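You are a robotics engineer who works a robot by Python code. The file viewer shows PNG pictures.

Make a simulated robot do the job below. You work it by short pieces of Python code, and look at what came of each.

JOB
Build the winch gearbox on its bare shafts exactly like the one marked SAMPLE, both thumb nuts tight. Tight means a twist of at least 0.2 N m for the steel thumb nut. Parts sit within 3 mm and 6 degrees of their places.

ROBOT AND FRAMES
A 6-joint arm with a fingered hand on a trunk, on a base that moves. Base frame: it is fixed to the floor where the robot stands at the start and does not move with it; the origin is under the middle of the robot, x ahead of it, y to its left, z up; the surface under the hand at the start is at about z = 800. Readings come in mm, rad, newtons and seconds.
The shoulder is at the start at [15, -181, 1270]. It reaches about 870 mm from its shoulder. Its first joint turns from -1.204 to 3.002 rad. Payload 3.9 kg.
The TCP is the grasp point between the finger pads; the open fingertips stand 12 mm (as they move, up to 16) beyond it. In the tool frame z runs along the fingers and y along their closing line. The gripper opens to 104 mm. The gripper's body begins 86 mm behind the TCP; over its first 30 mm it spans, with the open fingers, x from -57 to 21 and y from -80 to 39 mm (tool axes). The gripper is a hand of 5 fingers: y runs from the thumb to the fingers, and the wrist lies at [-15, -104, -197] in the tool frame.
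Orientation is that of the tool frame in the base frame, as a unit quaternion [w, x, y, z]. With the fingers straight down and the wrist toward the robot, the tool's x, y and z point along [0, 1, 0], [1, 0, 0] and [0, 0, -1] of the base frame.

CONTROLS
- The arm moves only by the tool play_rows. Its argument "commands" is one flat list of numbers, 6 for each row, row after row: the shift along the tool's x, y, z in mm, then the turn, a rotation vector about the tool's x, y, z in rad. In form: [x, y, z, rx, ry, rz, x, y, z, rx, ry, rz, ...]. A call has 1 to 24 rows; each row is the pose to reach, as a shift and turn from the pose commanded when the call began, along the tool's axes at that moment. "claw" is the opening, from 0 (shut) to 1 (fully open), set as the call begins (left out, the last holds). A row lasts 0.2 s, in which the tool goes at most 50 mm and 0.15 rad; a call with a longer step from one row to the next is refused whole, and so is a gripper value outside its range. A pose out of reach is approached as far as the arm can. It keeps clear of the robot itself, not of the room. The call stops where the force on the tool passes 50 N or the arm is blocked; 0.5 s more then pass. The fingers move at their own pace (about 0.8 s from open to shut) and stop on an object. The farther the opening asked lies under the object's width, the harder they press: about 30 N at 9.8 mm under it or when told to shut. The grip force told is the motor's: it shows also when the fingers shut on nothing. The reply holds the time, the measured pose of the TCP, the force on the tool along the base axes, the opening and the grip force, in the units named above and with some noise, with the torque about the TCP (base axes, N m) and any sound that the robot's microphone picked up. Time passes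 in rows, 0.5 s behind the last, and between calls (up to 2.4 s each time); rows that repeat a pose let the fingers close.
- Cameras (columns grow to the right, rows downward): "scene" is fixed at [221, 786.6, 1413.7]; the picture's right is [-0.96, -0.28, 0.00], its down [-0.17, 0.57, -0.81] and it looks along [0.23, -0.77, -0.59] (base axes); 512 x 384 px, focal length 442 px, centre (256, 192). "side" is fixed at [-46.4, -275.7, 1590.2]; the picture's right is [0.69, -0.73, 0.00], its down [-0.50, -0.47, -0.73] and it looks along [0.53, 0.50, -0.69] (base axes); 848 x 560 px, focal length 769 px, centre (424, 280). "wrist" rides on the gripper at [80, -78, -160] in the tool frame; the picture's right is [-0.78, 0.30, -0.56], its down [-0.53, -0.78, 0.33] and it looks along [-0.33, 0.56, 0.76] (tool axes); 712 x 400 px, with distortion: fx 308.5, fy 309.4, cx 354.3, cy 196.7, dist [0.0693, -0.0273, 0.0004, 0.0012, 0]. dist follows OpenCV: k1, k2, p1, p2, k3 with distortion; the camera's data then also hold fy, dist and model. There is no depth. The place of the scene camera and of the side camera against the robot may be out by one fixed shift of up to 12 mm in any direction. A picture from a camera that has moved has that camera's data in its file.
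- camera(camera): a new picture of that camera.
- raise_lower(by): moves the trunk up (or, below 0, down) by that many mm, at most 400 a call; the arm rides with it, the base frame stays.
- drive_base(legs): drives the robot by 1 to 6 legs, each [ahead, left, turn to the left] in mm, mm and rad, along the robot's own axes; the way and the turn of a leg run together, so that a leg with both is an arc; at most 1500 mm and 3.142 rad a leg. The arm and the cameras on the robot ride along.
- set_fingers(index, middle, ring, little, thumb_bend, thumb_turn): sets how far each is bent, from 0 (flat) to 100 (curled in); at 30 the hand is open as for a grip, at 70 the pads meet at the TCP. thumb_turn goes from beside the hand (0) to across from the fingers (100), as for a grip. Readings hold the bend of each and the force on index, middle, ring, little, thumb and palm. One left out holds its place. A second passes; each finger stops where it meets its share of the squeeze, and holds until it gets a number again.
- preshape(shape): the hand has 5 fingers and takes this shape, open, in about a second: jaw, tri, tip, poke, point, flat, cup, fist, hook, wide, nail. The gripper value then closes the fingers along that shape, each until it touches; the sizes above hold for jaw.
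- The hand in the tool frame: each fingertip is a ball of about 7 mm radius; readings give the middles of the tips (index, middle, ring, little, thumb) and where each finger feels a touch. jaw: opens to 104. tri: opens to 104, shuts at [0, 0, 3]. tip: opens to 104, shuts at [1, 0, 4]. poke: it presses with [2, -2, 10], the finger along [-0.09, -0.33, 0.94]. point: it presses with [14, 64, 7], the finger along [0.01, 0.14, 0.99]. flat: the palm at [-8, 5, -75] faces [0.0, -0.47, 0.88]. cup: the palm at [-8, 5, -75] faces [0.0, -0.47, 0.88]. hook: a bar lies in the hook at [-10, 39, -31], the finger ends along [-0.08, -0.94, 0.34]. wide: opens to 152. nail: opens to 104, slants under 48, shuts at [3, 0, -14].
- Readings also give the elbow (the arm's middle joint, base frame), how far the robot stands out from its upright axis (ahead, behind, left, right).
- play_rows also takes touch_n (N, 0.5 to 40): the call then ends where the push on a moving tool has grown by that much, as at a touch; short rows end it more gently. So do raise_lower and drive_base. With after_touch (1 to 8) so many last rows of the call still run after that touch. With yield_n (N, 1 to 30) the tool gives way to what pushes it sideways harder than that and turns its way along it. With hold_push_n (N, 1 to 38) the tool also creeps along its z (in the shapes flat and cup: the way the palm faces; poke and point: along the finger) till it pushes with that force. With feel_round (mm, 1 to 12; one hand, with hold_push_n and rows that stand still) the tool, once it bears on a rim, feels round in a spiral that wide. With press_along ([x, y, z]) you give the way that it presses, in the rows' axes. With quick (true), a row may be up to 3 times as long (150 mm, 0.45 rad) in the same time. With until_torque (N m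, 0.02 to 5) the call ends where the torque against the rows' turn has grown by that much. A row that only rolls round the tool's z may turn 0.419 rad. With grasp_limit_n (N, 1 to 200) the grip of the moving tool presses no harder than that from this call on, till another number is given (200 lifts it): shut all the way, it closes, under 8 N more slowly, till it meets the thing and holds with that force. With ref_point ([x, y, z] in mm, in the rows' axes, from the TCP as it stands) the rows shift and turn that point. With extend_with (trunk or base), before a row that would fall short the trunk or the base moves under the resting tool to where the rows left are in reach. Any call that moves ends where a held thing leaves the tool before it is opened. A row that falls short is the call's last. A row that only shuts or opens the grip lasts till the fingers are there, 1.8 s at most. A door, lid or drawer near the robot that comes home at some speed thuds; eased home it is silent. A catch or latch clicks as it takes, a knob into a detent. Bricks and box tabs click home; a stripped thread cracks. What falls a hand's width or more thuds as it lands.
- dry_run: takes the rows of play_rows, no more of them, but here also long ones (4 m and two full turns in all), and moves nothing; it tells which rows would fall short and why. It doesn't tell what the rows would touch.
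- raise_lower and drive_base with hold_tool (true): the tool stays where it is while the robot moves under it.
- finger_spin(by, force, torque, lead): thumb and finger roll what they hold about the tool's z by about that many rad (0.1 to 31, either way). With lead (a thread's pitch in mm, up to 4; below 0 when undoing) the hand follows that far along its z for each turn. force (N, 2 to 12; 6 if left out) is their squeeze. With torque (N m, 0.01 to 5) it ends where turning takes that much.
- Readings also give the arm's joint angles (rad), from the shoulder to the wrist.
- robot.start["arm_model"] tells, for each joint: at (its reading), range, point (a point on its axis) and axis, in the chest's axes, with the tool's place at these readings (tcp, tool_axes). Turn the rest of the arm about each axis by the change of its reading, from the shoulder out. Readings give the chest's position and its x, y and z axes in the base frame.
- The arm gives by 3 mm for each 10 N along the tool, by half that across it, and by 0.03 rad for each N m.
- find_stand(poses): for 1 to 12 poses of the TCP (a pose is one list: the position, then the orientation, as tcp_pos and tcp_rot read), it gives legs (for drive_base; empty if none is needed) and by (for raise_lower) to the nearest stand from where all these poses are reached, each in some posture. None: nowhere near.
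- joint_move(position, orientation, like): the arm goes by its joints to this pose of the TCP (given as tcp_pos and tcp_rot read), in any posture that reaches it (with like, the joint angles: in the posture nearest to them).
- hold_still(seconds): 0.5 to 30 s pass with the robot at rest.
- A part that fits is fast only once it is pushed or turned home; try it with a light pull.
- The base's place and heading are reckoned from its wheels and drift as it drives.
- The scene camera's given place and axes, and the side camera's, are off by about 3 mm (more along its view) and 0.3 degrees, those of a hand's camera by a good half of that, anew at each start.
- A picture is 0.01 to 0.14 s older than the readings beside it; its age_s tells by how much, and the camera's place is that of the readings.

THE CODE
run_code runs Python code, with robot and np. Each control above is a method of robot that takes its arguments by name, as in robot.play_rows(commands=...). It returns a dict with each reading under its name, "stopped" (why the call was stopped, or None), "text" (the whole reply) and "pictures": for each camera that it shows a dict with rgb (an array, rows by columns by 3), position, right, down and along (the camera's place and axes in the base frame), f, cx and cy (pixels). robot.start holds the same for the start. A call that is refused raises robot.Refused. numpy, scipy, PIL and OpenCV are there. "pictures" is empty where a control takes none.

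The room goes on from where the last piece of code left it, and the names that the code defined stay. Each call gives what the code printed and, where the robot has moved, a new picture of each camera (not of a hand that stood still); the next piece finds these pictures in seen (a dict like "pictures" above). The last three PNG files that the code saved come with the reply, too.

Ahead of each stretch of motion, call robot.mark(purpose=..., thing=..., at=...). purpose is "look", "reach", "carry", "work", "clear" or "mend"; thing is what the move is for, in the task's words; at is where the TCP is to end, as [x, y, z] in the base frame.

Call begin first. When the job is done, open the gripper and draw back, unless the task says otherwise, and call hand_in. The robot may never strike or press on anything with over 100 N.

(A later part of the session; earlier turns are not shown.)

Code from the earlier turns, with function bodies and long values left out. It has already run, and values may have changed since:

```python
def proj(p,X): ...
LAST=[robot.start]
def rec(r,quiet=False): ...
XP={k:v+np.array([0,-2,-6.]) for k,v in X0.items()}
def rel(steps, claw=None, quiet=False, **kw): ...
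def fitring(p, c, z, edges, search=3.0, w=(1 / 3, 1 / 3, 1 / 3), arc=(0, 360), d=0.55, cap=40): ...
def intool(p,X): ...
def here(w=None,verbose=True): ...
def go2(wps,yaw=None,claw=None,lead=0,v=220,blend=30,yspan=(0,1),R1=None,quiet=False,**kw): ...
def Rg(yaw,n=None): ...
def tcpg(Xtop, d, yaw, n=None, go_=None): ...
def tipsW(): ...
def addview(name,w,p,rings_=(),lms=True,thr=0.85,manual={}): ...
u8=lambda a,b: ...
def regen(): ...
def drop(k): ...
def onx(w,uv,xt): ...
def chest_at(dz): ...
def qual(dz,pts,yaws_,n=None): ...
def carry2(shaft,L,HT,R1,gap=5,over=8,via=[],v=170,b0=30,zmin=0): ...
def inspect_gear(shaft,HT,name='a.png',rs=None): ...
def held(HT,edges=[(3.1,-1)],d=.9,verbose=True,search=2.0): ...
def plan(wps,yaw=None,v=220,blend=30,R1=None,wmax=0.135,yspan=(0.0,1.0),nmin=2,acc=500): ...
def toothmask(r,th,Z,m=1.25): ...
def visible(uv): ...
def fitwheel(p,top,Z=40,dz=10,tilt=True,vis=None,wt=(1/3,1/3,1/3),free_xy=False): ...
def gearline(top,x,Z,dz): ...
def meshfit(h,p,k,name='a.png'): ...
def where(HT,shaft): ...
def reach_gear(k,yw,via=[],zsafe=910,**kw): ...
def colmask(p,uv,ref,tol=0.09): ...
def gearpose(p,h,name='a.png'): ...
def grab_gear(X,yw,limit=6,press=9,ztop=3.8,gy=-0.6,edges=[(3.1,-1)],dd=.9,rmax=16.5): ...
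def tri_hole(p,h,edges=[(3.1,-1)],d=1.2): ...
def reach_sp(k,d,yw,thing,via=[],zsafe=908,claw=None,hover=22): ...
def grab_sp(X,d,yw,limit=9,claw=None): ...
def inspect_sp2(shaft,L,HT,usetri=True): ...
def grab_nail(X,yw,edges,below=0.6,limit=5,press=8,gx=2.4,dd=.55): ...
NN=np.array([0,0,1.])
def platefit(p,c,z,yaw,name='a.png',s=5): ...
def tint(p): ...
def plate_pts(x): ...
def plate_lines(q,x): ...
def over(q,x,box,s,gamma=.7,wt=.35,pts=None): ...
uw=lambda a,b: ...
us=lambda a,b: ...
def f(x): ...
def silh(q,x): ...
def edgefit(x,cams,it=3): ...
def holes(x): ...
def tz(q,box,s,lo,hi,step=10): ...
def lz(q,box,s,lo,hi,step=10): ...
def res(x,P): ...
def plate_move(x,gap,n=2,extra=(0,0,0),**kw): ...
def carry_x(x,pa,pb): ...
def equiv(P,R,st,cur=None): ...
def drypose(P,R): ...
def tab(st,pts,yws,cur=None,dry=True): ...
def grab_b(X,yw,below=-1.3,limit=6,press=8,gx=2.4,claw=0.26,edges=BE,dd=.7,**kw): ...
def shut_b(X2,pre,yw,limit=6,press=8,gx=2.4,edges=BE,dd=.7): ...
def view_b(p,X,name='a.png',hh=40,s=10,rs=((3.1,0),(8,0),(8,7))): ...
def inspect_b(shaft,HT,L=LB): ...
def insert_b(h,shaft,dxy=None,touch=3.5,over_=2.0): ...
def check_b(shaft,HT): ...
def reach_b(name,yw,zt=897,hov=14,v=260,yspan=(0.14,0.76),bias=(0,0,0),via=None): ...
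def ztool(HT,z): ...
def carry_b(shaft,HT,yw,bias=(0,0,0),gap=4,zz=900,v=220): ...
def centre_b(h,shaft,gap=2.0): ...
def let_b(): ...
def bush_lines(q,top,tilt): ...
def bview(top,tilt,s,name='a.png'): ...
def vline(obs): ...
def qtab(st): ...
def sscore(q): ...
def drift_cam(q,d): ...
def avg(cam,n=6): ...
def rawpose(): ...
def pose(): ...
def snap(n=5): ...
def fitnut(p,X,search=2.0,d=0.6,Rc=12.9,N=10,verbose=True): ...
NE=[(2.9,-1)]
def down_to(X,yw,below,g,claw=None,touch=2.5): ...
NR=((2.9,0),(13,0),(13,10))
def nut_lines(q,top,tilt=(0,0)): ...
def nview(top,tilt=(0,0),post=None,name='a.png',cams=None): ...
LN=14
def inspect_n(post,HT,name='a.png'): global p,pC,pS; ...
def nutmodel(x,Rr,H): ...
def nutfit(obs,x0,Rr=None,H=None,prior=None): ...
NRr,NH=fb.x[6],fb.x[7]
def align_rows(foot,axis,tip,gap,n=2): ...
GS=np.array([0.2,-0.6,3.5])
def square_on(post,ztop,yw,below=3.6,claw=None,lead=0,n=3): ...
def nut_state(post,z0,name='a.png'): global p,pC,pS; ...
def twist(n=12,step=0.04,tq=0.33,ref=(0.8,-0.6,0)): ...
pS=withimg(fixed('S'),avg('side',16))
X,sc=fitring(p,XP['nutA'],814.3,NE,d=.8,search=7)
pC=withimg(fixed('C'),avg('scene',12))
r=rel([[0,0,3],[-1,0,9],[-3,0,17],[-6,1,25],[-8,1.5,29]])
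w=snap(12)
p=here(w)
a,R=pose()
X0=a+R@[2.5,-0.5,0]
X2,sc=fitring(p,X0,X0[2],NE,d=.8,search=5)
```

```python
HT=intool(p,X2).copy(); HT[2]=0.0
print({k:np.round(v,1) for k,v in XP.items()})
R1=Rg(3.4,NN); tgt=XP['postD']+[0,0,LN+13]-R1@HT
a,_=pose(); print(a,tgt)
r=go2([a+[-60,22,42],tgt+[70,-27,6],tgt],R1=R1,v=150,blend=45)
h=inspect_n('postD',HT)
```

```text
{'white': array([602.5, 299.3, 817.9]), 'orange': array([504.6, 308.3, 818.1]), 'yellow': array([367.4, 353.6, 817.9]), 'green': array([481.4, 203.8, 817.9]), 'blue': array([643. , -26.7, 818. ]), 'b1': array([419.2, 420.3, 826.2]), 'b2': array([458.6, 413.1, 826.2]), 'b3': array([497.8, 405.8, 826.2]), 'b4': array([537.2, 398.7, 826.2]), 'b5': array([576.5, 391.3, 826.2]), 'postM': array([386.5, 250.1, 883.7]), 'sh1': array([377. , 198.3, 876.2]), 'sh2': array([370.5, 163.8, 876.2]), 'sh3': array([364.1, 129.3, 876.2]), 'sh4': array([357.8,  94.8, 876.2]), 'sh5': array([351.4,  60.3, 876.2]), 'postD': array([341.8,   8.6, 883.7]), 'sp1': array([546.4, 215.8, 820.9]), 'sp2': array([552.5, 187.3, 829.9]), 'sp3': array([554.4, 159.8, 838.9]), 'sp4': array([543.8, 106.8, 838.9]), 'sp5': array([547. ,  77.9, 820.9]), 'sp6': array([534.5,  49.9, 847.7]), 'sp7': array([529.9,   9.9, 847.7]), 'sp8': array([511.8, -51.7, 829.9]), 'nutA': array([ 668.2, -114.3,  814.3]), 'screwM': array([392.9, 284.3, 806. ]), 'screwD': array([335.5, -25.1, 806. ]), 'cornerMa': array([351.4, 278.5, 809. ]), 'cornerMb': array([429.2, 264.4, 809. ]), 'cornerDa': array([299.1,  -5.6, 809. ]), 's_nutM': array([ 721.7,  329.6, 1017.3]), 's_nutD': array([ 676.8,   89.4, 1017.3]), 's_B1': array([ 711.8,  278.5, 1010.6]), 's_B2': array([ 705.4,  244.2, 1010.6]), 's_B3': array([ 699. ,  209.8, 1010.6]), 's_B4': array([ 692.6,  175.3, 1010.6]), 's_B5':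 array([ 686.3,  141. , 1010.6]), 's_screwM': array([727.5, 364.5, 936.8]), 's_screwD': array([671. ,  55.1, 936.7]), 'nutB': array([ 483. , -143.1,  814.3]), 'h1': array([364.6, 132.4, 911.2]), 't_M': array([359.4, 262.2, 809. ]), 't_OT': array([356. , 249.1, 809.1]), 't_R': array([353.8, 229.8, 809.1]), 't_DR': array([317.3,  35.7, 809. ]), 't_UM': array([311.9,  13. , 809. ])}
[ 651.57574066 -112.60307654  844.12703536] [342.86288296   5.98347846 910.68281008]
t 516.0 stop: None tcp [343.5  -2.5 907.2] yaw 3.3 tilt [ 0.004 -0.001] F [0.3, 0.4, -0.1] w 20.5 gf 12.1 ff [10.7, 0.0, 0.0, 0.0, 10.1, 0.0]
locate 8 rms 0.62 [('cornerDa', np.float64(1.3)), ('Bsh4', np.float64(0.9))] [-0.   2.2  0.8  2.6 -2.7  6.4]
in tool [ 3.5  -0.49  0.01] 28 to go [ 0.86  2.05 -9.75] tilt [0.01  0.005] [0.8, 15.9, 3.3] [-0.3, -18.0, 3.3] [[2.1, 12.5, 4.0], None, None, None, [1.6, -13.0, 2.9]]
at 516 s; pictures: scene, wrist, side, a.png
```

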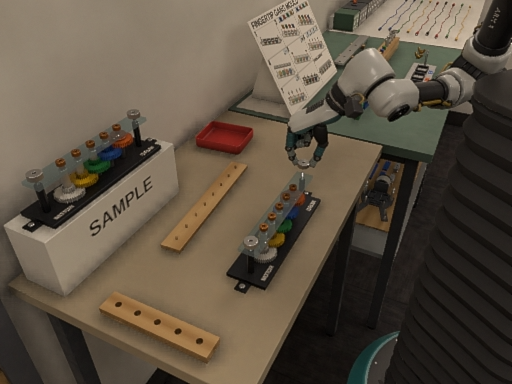

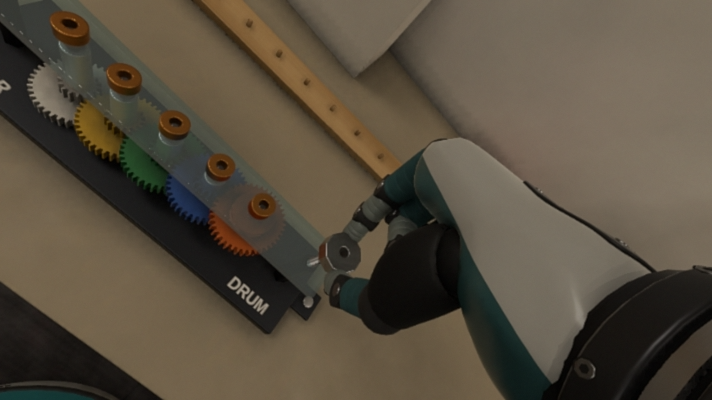

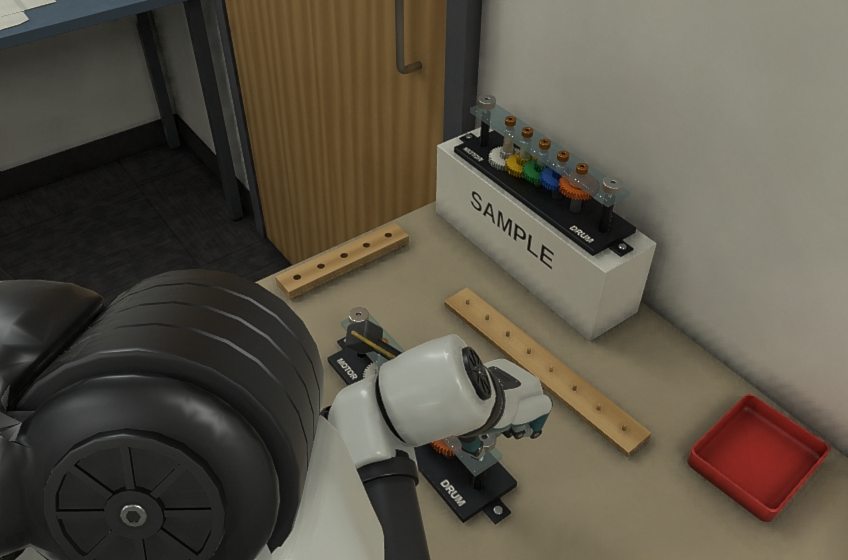

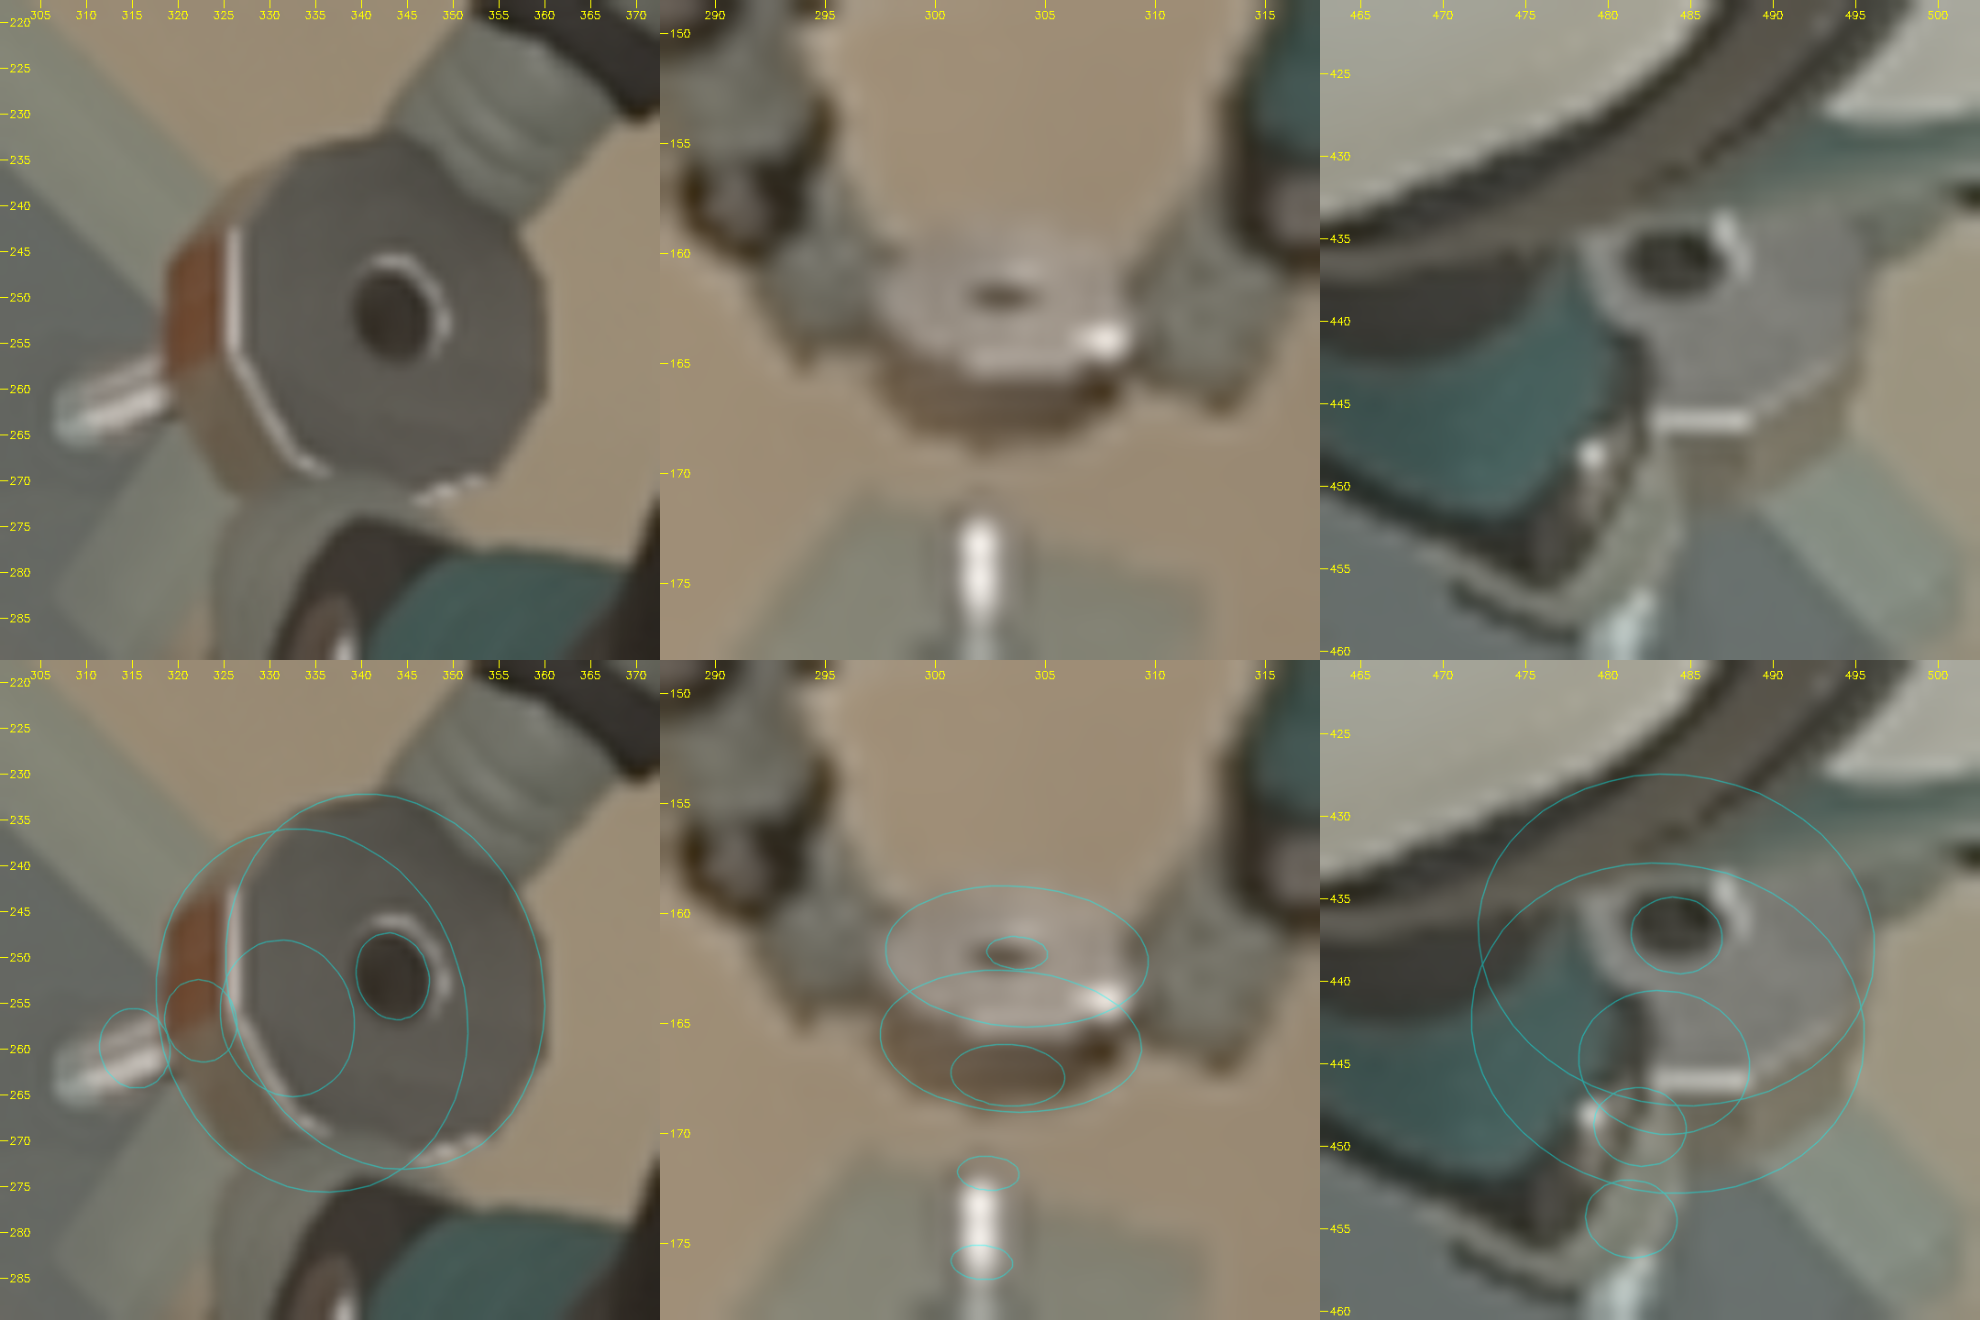

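```python
U=lambda x,y:np.array([305+(x-41)/9.17,220+(y-22)/9.17])
obs=[(p,k,0,U(*xy),1) for k,xy in {0:(232,350),1:(232,225),2:(295,150),3:(395,131),5:(549,283),6:(549,395),7:(497,480),9:(296,458)}.items()]
obs+=[(p,k,1,U(*xy),1) for k,xy in {0:(163,385),1:(166,270),9:(225,490)}.items()]
obs+=[(p,None,0.3,U(392,316),2),(pC,None,0.3,np.array([302.9,162.0]),2),(pS,None,0.3,np.array([484.0,436.5]),1)]
f=nutfit(obs,h,NRr,NH); print(np.round(f.x,3),np.round(f.fun,1),NRr,NH)
P_,Rm=nutmodel(f.x[:6],NRr,NH); foot=P_(None,LN); print('foot',foot,'axis',Rm[:,2],'in tool top',intool(p,f.x[:3]),'to go',XP['postD']-foot)
print(proj(pC,XP['postD']),proj(pC,XP['postD']-[0,0,6]))
```

```text
[ 3.41374e+02  6.34500e+00  9.07310e+02 -5.80000e-02  2.60000e-02
  2.29600e+00  1.30000e+01  1.00000e+01] [-0.2 -0.2  0.   0.5  0.1 -0.2 -0.2  0.1 -0.3 -0.2  0.1 -0.1 -0.4  0.2
 -0.3 -0.2 -0.1  0.2  0.   0.2 -0.3  0.   0.7 -0.7  1.3 -0.2  0.6  0.8] 12.891433170858253 10.094250431454562
foot [341.00977803   5.53938203 893.3377316 ] axis [0.02599669 0.05752225 0.99800569] in tool top [ 3.21976378 -0.04388785  0.13679234] to go [ 0.75579406  3.11021129 -9.65492152]
[[302.44215314 171.63092818]] [[302.26687214 173.95575762]]
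at 516 s; pictures: none, as the robot has not moved
```

```python
ax=np.array([0.018,0.05,1.]); ax/=np.linalg.norm(ax); top=f.x[:3].copy(); foot=top-LN*ax
HT=intool(p,top).copy(); AXT=ax@pose()[1]
cmd=align_rows(foot,ax,XP['postD'],3.0,n=3); print(np.round(cmd[-6:],3))
r=rec(robot.play_rows(commands=cmd,touch_n=2.0))
h=inspect_n('postD',HT)
print('foot to go',XP['postD']-(h-LN*(pose()[1]@AXT)),pose()[1]@AXT)
```

```text
[ 2.246  0.455  6.799 -0.021  0.049  0.   ]
t 517.2 stop: None tcp [342.5   2.  901.2] yaw 3.3 tilt [0.023 0.047] F [0.2, 0.1, 0.2] w 20.5 gf 12.0 ff [10.5, 0.0, 0.0, 0.0, 10.2, 0.0]
locate 8 rms 0.68 [('cornerDa', np.float64(1.5)), ('Bsh4', np.float64(0.9))] [ 0.   1.9 -0.4 -0.1 -3.7  3. ]
in tool [ 3.54 -0.38  0.15] 26 to go [ 0.2  -1.44 -2.76] tilt [0.021 0.052] [0.8, 15.9, 3.3] [-0.3, -18.0, 3.3] [[1.9, 12.4, 4.5], None, None, None, [2.3, -13.1, 2.4]]
foot to go [ 0.29624358 -1.39967657 -2.76448645] [0.00665124 0.00267363 0.99997431]
at 517 s; pictures: scene, wrist, side, a.png
```

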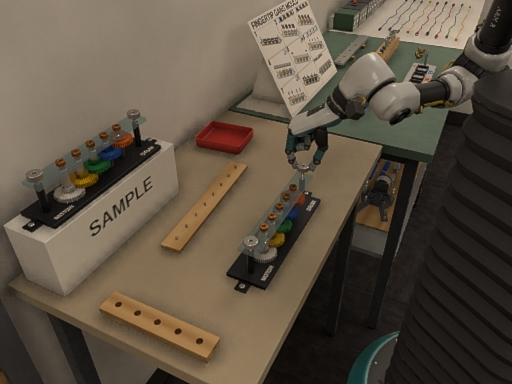

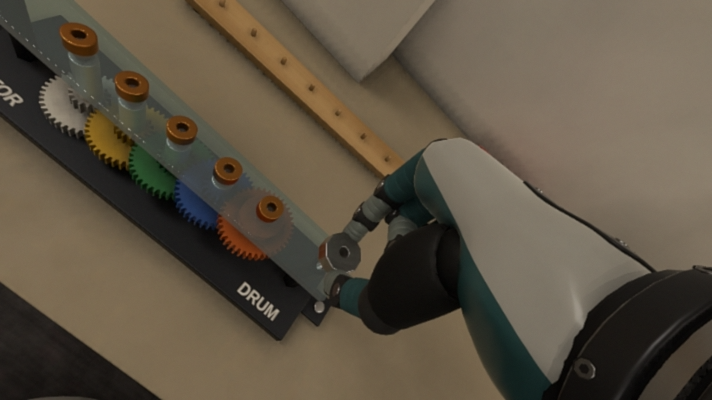

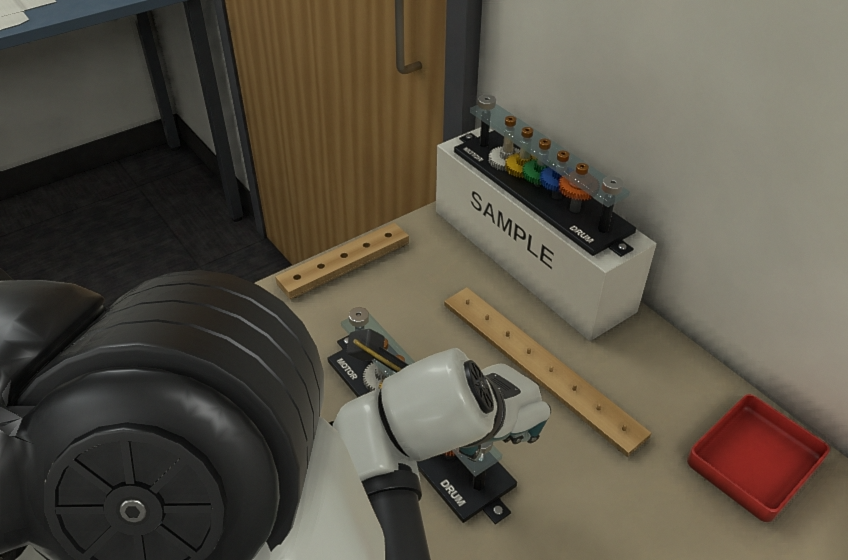

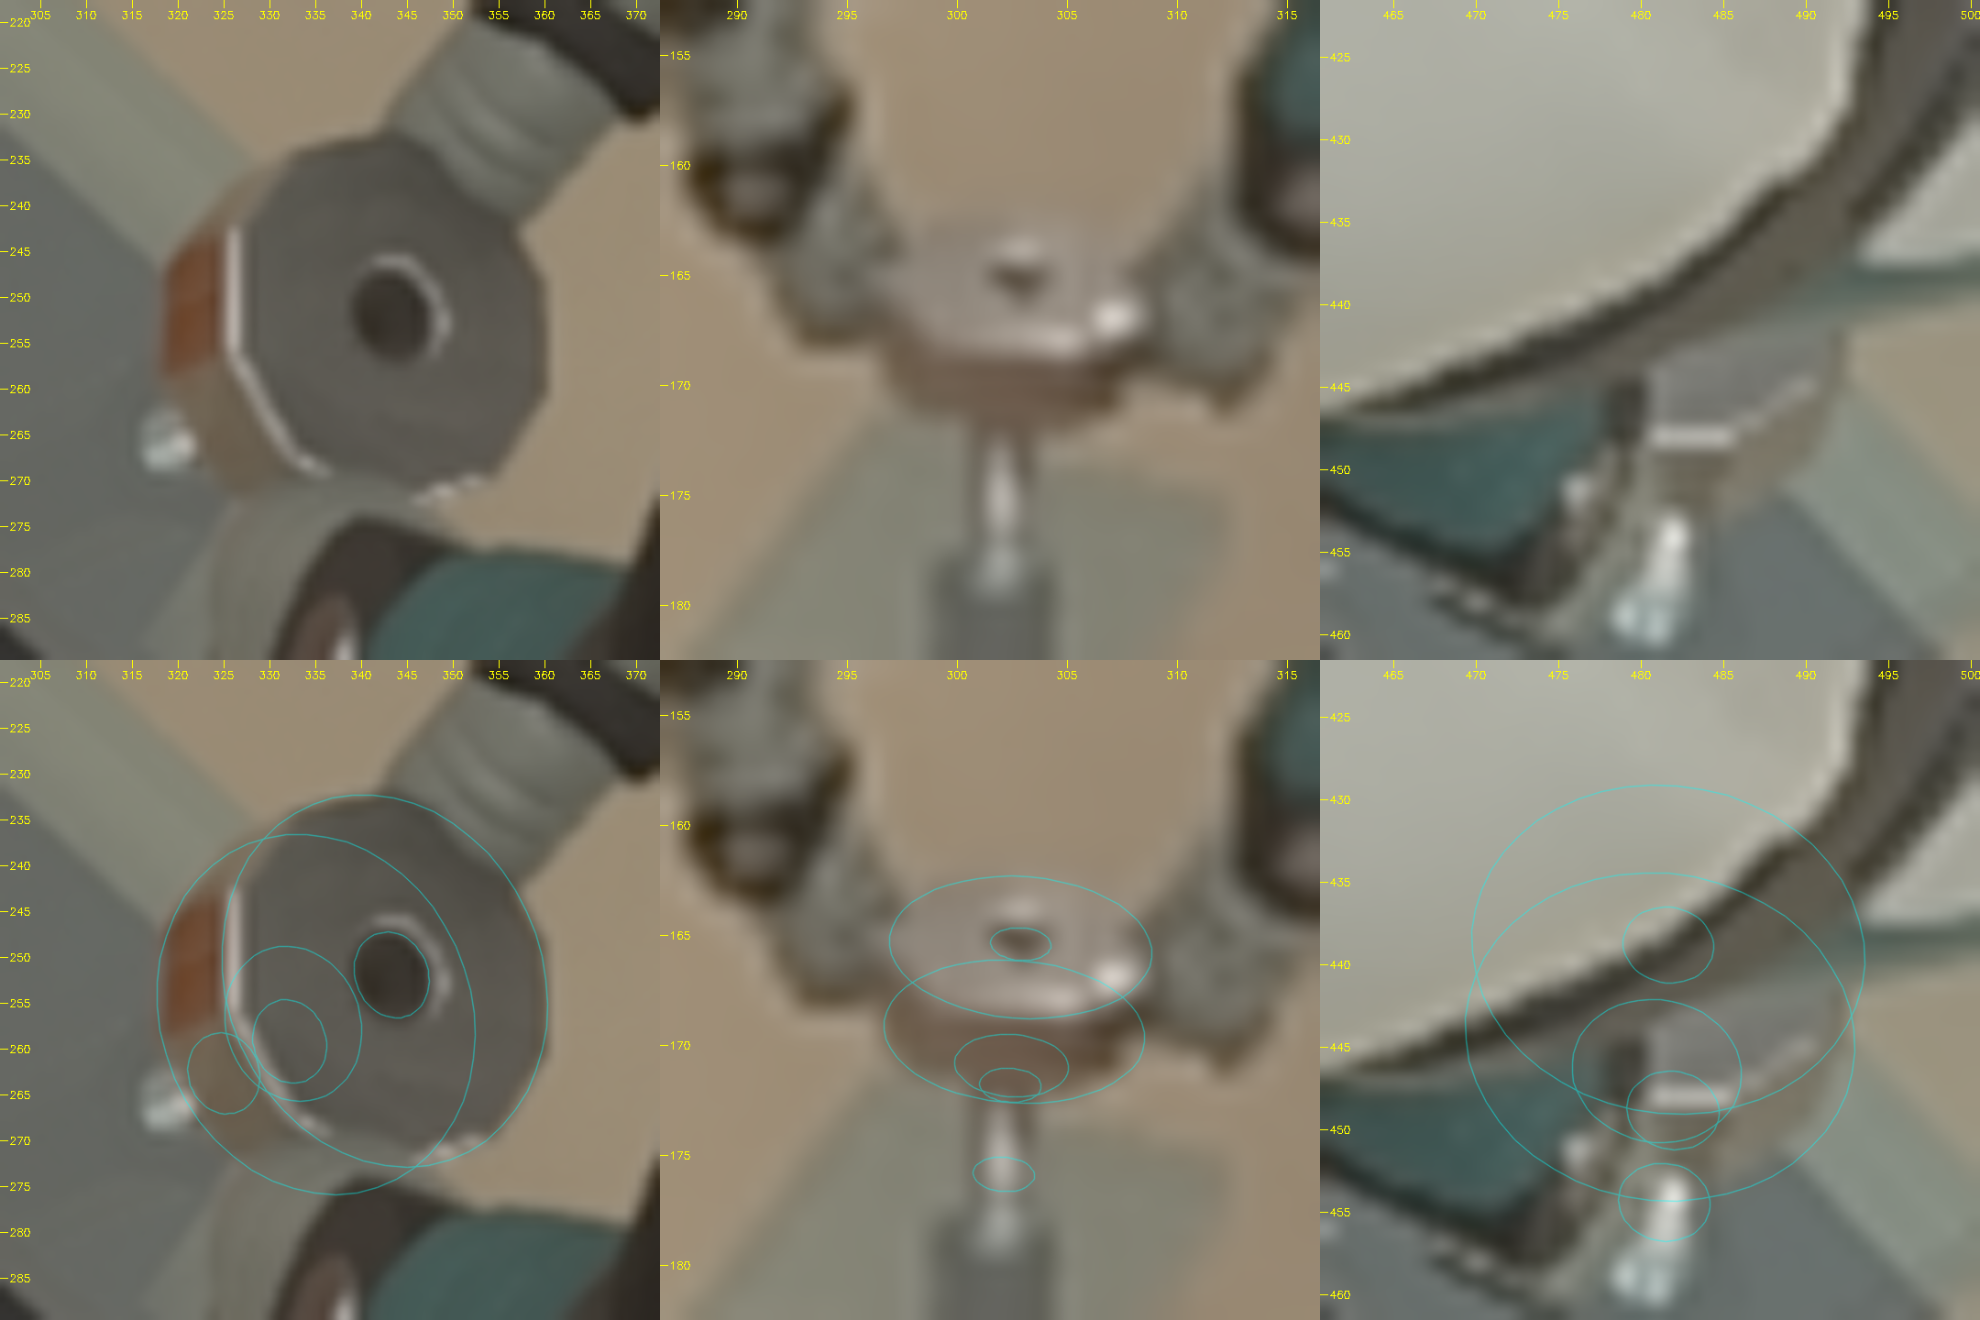

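```python
dx,dy=0.3,-1.1
r=rel([[dx,dy,-0.6],[dx,dy,-1.8],[dx,dy,-3.2],[dx,dy,-4.8],[dx,dy,-6.4],[dx,dy,-8.0],[dx,dy,-9.4],[dx,dy,-10.5]],touch_n=2.0)
print(r.get('sound'))
h=inspect_n('postD',HT)
```

```text
t 519.5 stop: stopped in row 8: the force on the tool changed by as much as was asked; the commanded pose now lies on the row's line, as far along as the tool got tcp [341.5   1.8 890. ] yaw 3.3 tilt [0.021 0.046] F [-0.7, -1.2, -1.1] w 19.7 gf 12.3 ff [9.8, 0.1, 0.0, 0.1, 10.5, 0.0]
None
locate 7 rms 0.63 [('cornerDa', np.float64(1.4)), ('Bsh4', np.float64(0.8))] [ 0.5  2.1 -0.2  3.3 -4.   6.3]
in tool [ 3.54 -0.38  0.14] 27 to go [0.49 0.21 7.55] tilt [0.023 0.054] [0.4, 16.4, 4.5] [-0.3, -17.2, 2.1] [[0.9, 11.5, 4.3], None, None, None, [1.9, -12.6, 3.2]]
at 519 s; pictures: scene, wrist, side, a.png
```

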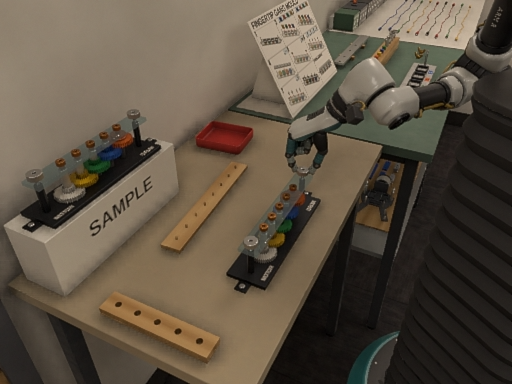

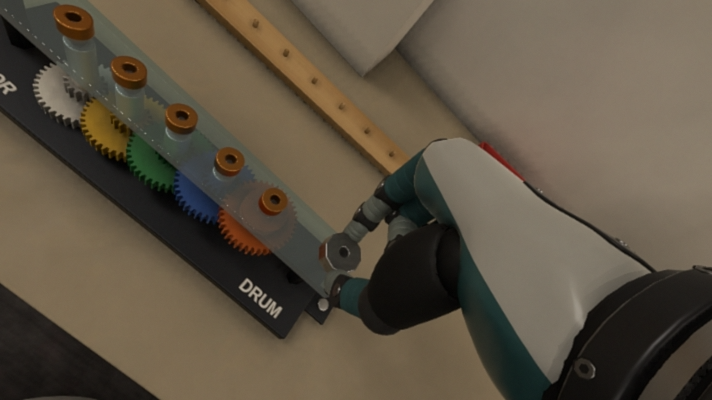

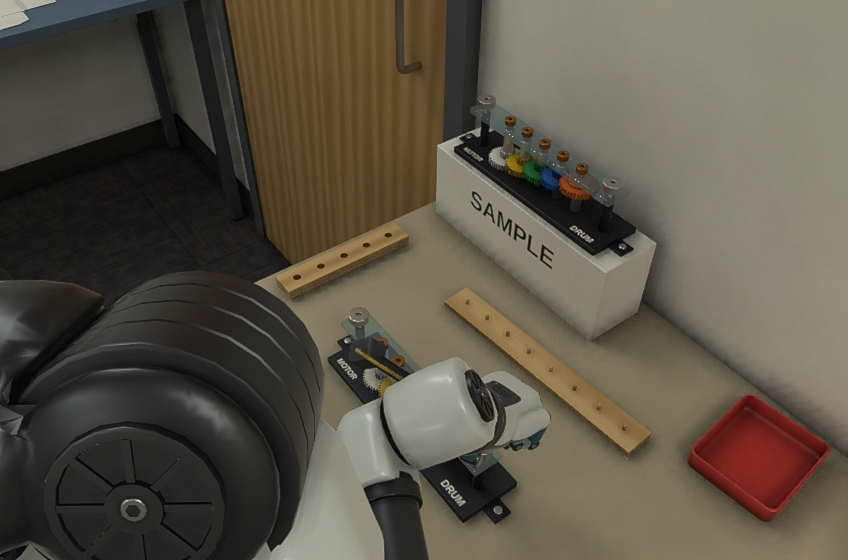

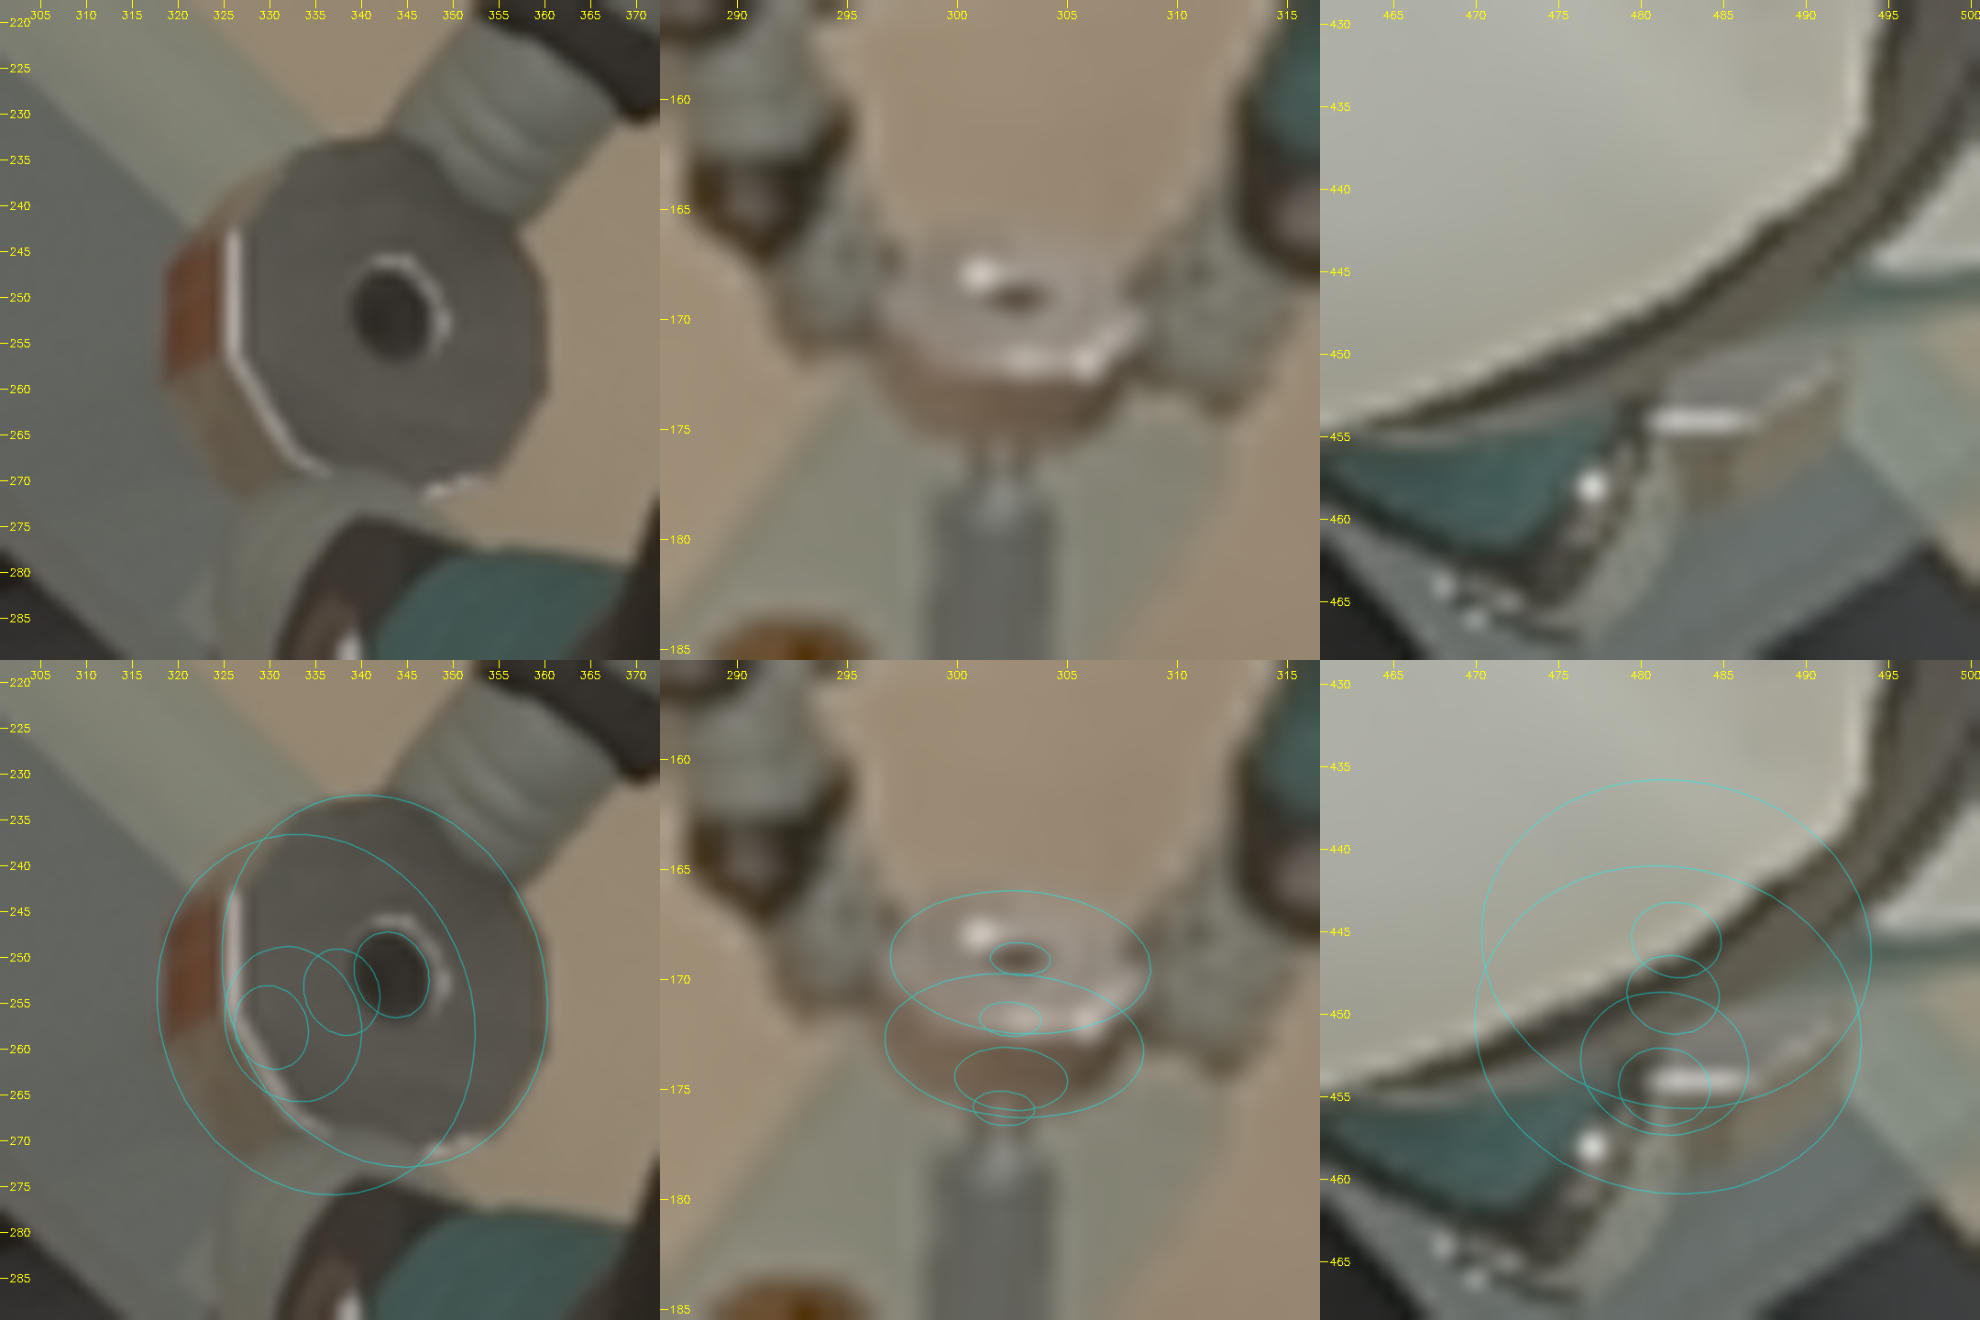

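```python
robot.mark(purpose='work',thing='thumb nut',at=[float(a) for a in np.r_[XP['postD'][:2],886]])
R=Rg(15,NN); print(drypose(tcpg(np.r_[XP['postD'][:2],886],3.6,15,NN,GS),R) if False else '')
r=square_on('postD',890.2,15,claw=0.32,lead=1)
hz=nut_state('postD',890.2); print(LAST[0]['joints'] if 'joints' in LAST[0] else list(LAST[0].keys()))
```

```text
t 521.3 stop: None tcp [342.5   4.2 890.7] yaw 15.0 tilt [ 0.002 -0.004] F [0.4, -0.3, 0.0] w 34.3 gf 0.0 ff [0.0, 0.0, 0.1, 0.0, 0.1, 0.0]
nut top z 889.76 side off [-0.09 -0.15] 30 flats 6.000000000000001 in tool [ 0.4  -1.85  0.65] tilt [-0.     0.002] [0.3, 24.0, 3.8] [0.3, -23.7, 2.8]
['stopped', 'text', 'clock', 'tcp_pos', 'tcp_rot', 'force', 'wrist_torque', 'width', 'gripper_force', 'shape', 'bend', 'finger forces', 'fingertips', 'joint angles', 'elbow', "joints allow a turn about the tool's z of", 'trunk travel left (down, up)', 'robot x, y, heading', 'stands out', 'chest position', 'chest axes', 'pictures']
at 521 s; pictures: scene, wrist, side, a.png
```

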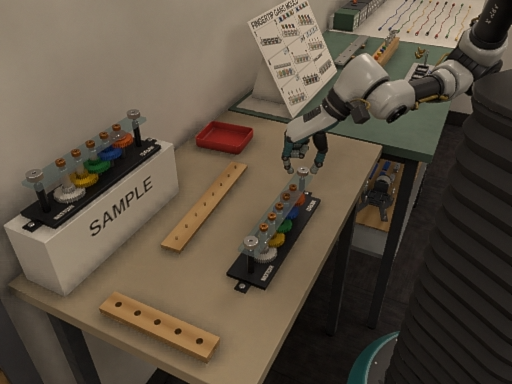

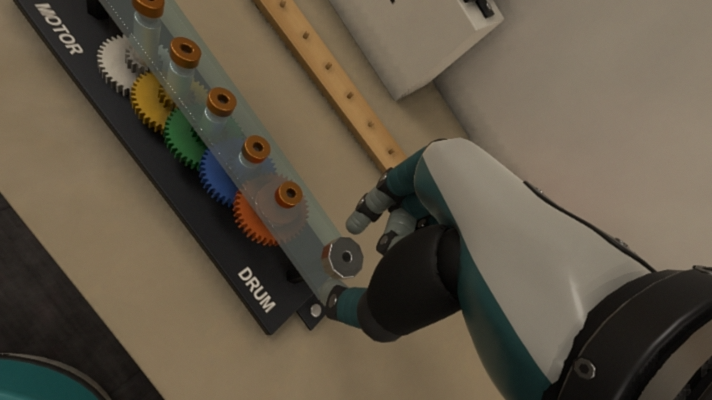

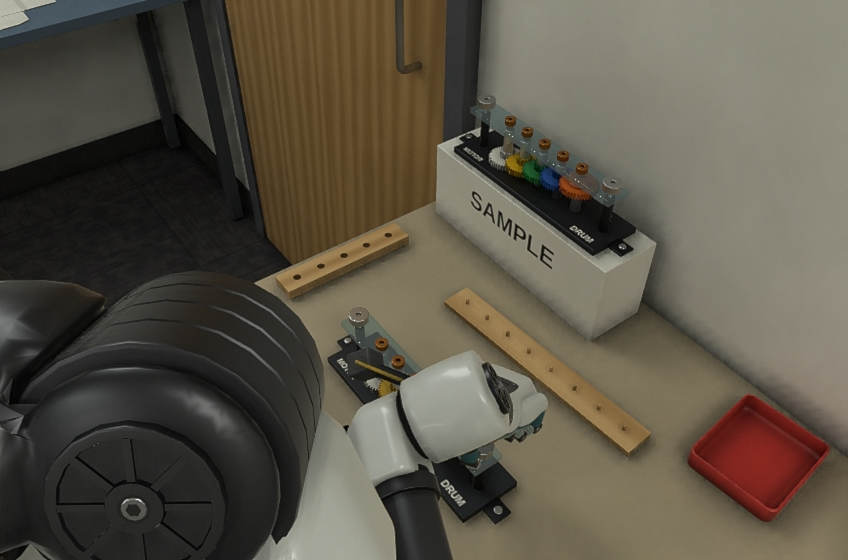

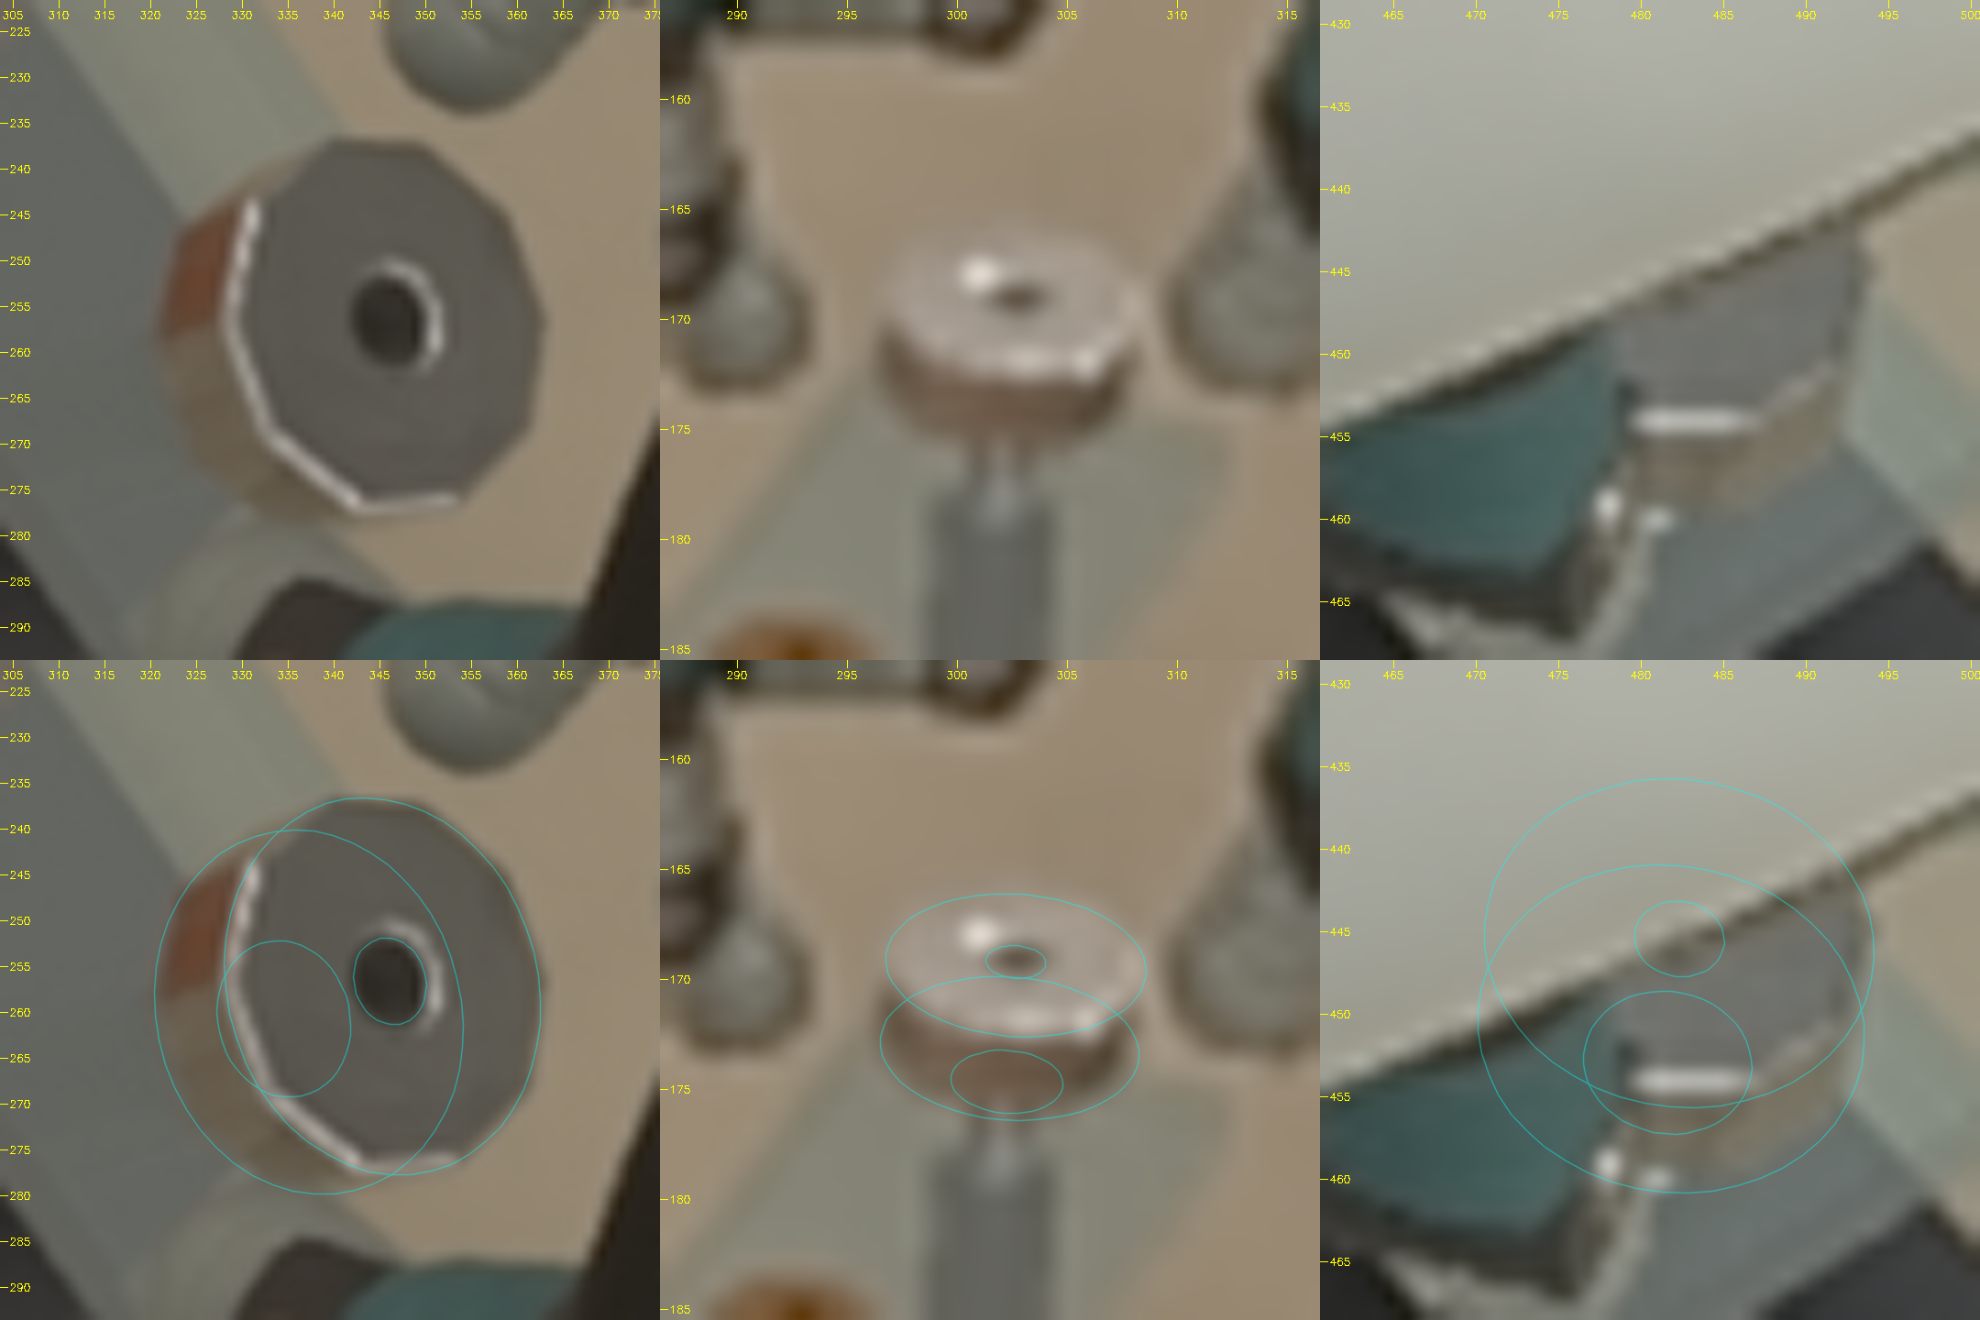

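```python
r=rec(robot.finger_spin(by=16.0,lead=1.4,torque=0.3)); print(r['text'][:700])
hz=nut_state('postD',886.2)
```

```text
t 569.3 stop: None tcp [343.1   3.3 887.2] yaw 14.8 tilt [ 0.002 -0.004] F [-0.6, -0.1, -0.1] w 23.3 gf 0.0 ff [0.0, 0.1, 0.0, 0.1, 0.0, 0.0]
clock: 569.3
tcp_pos: [343.1, 3.3, 887.2]
tcp_rot: [0.002, 0.61, 0.792, -0.001]
force: [-0.6, -0.1, -0.1]
mean force: [0.14, 0.0, 0.17]
wrist_torque: [-0.02, 0.03, 0.0]
width: 23.3
gripper_force: 0.0
shape: tip
bend: [61.0, 93.0, 95.0, 96.0, 65.0, 100.0]
finger forces: [0.0, 0.1, 0.0, 0.1, 0.0, 0.0]
fingertips: [[10.0, 17.6, 4.3], [-8.4, -3.6, -48.1], [-24.6, -6.6, -54.9], [-36.2, -8.0, -61.3], [-10.5, -21.8, 3.0]]
joint angles: [-0.457, 0.386, 0.0, 2.175, -0.103, -1.208, 0.787]
elbow: [22.0, -250.1, 1056.8]
trunk travel left (down, up): [-445.0, 12.0]
robot x, y, heading: [-121.6, 41.1, 0.773]
stands out: [355.0, 309.0, 284.0, 412.0]
chest position: [-137.9, 14.5, 1341.1]
chest axes: [[0.71
nut top z 886.19 side off [-0.09 -0.15] 24 flats 33.0 in tool [ 0.14 -1.47  0.59] tilt [-0.     0.001] [10.0, 17.6, 4.3] [-10.5, -21.8, 3.0]
at 569 s; pictures: scene, wrist, side, a.png
```

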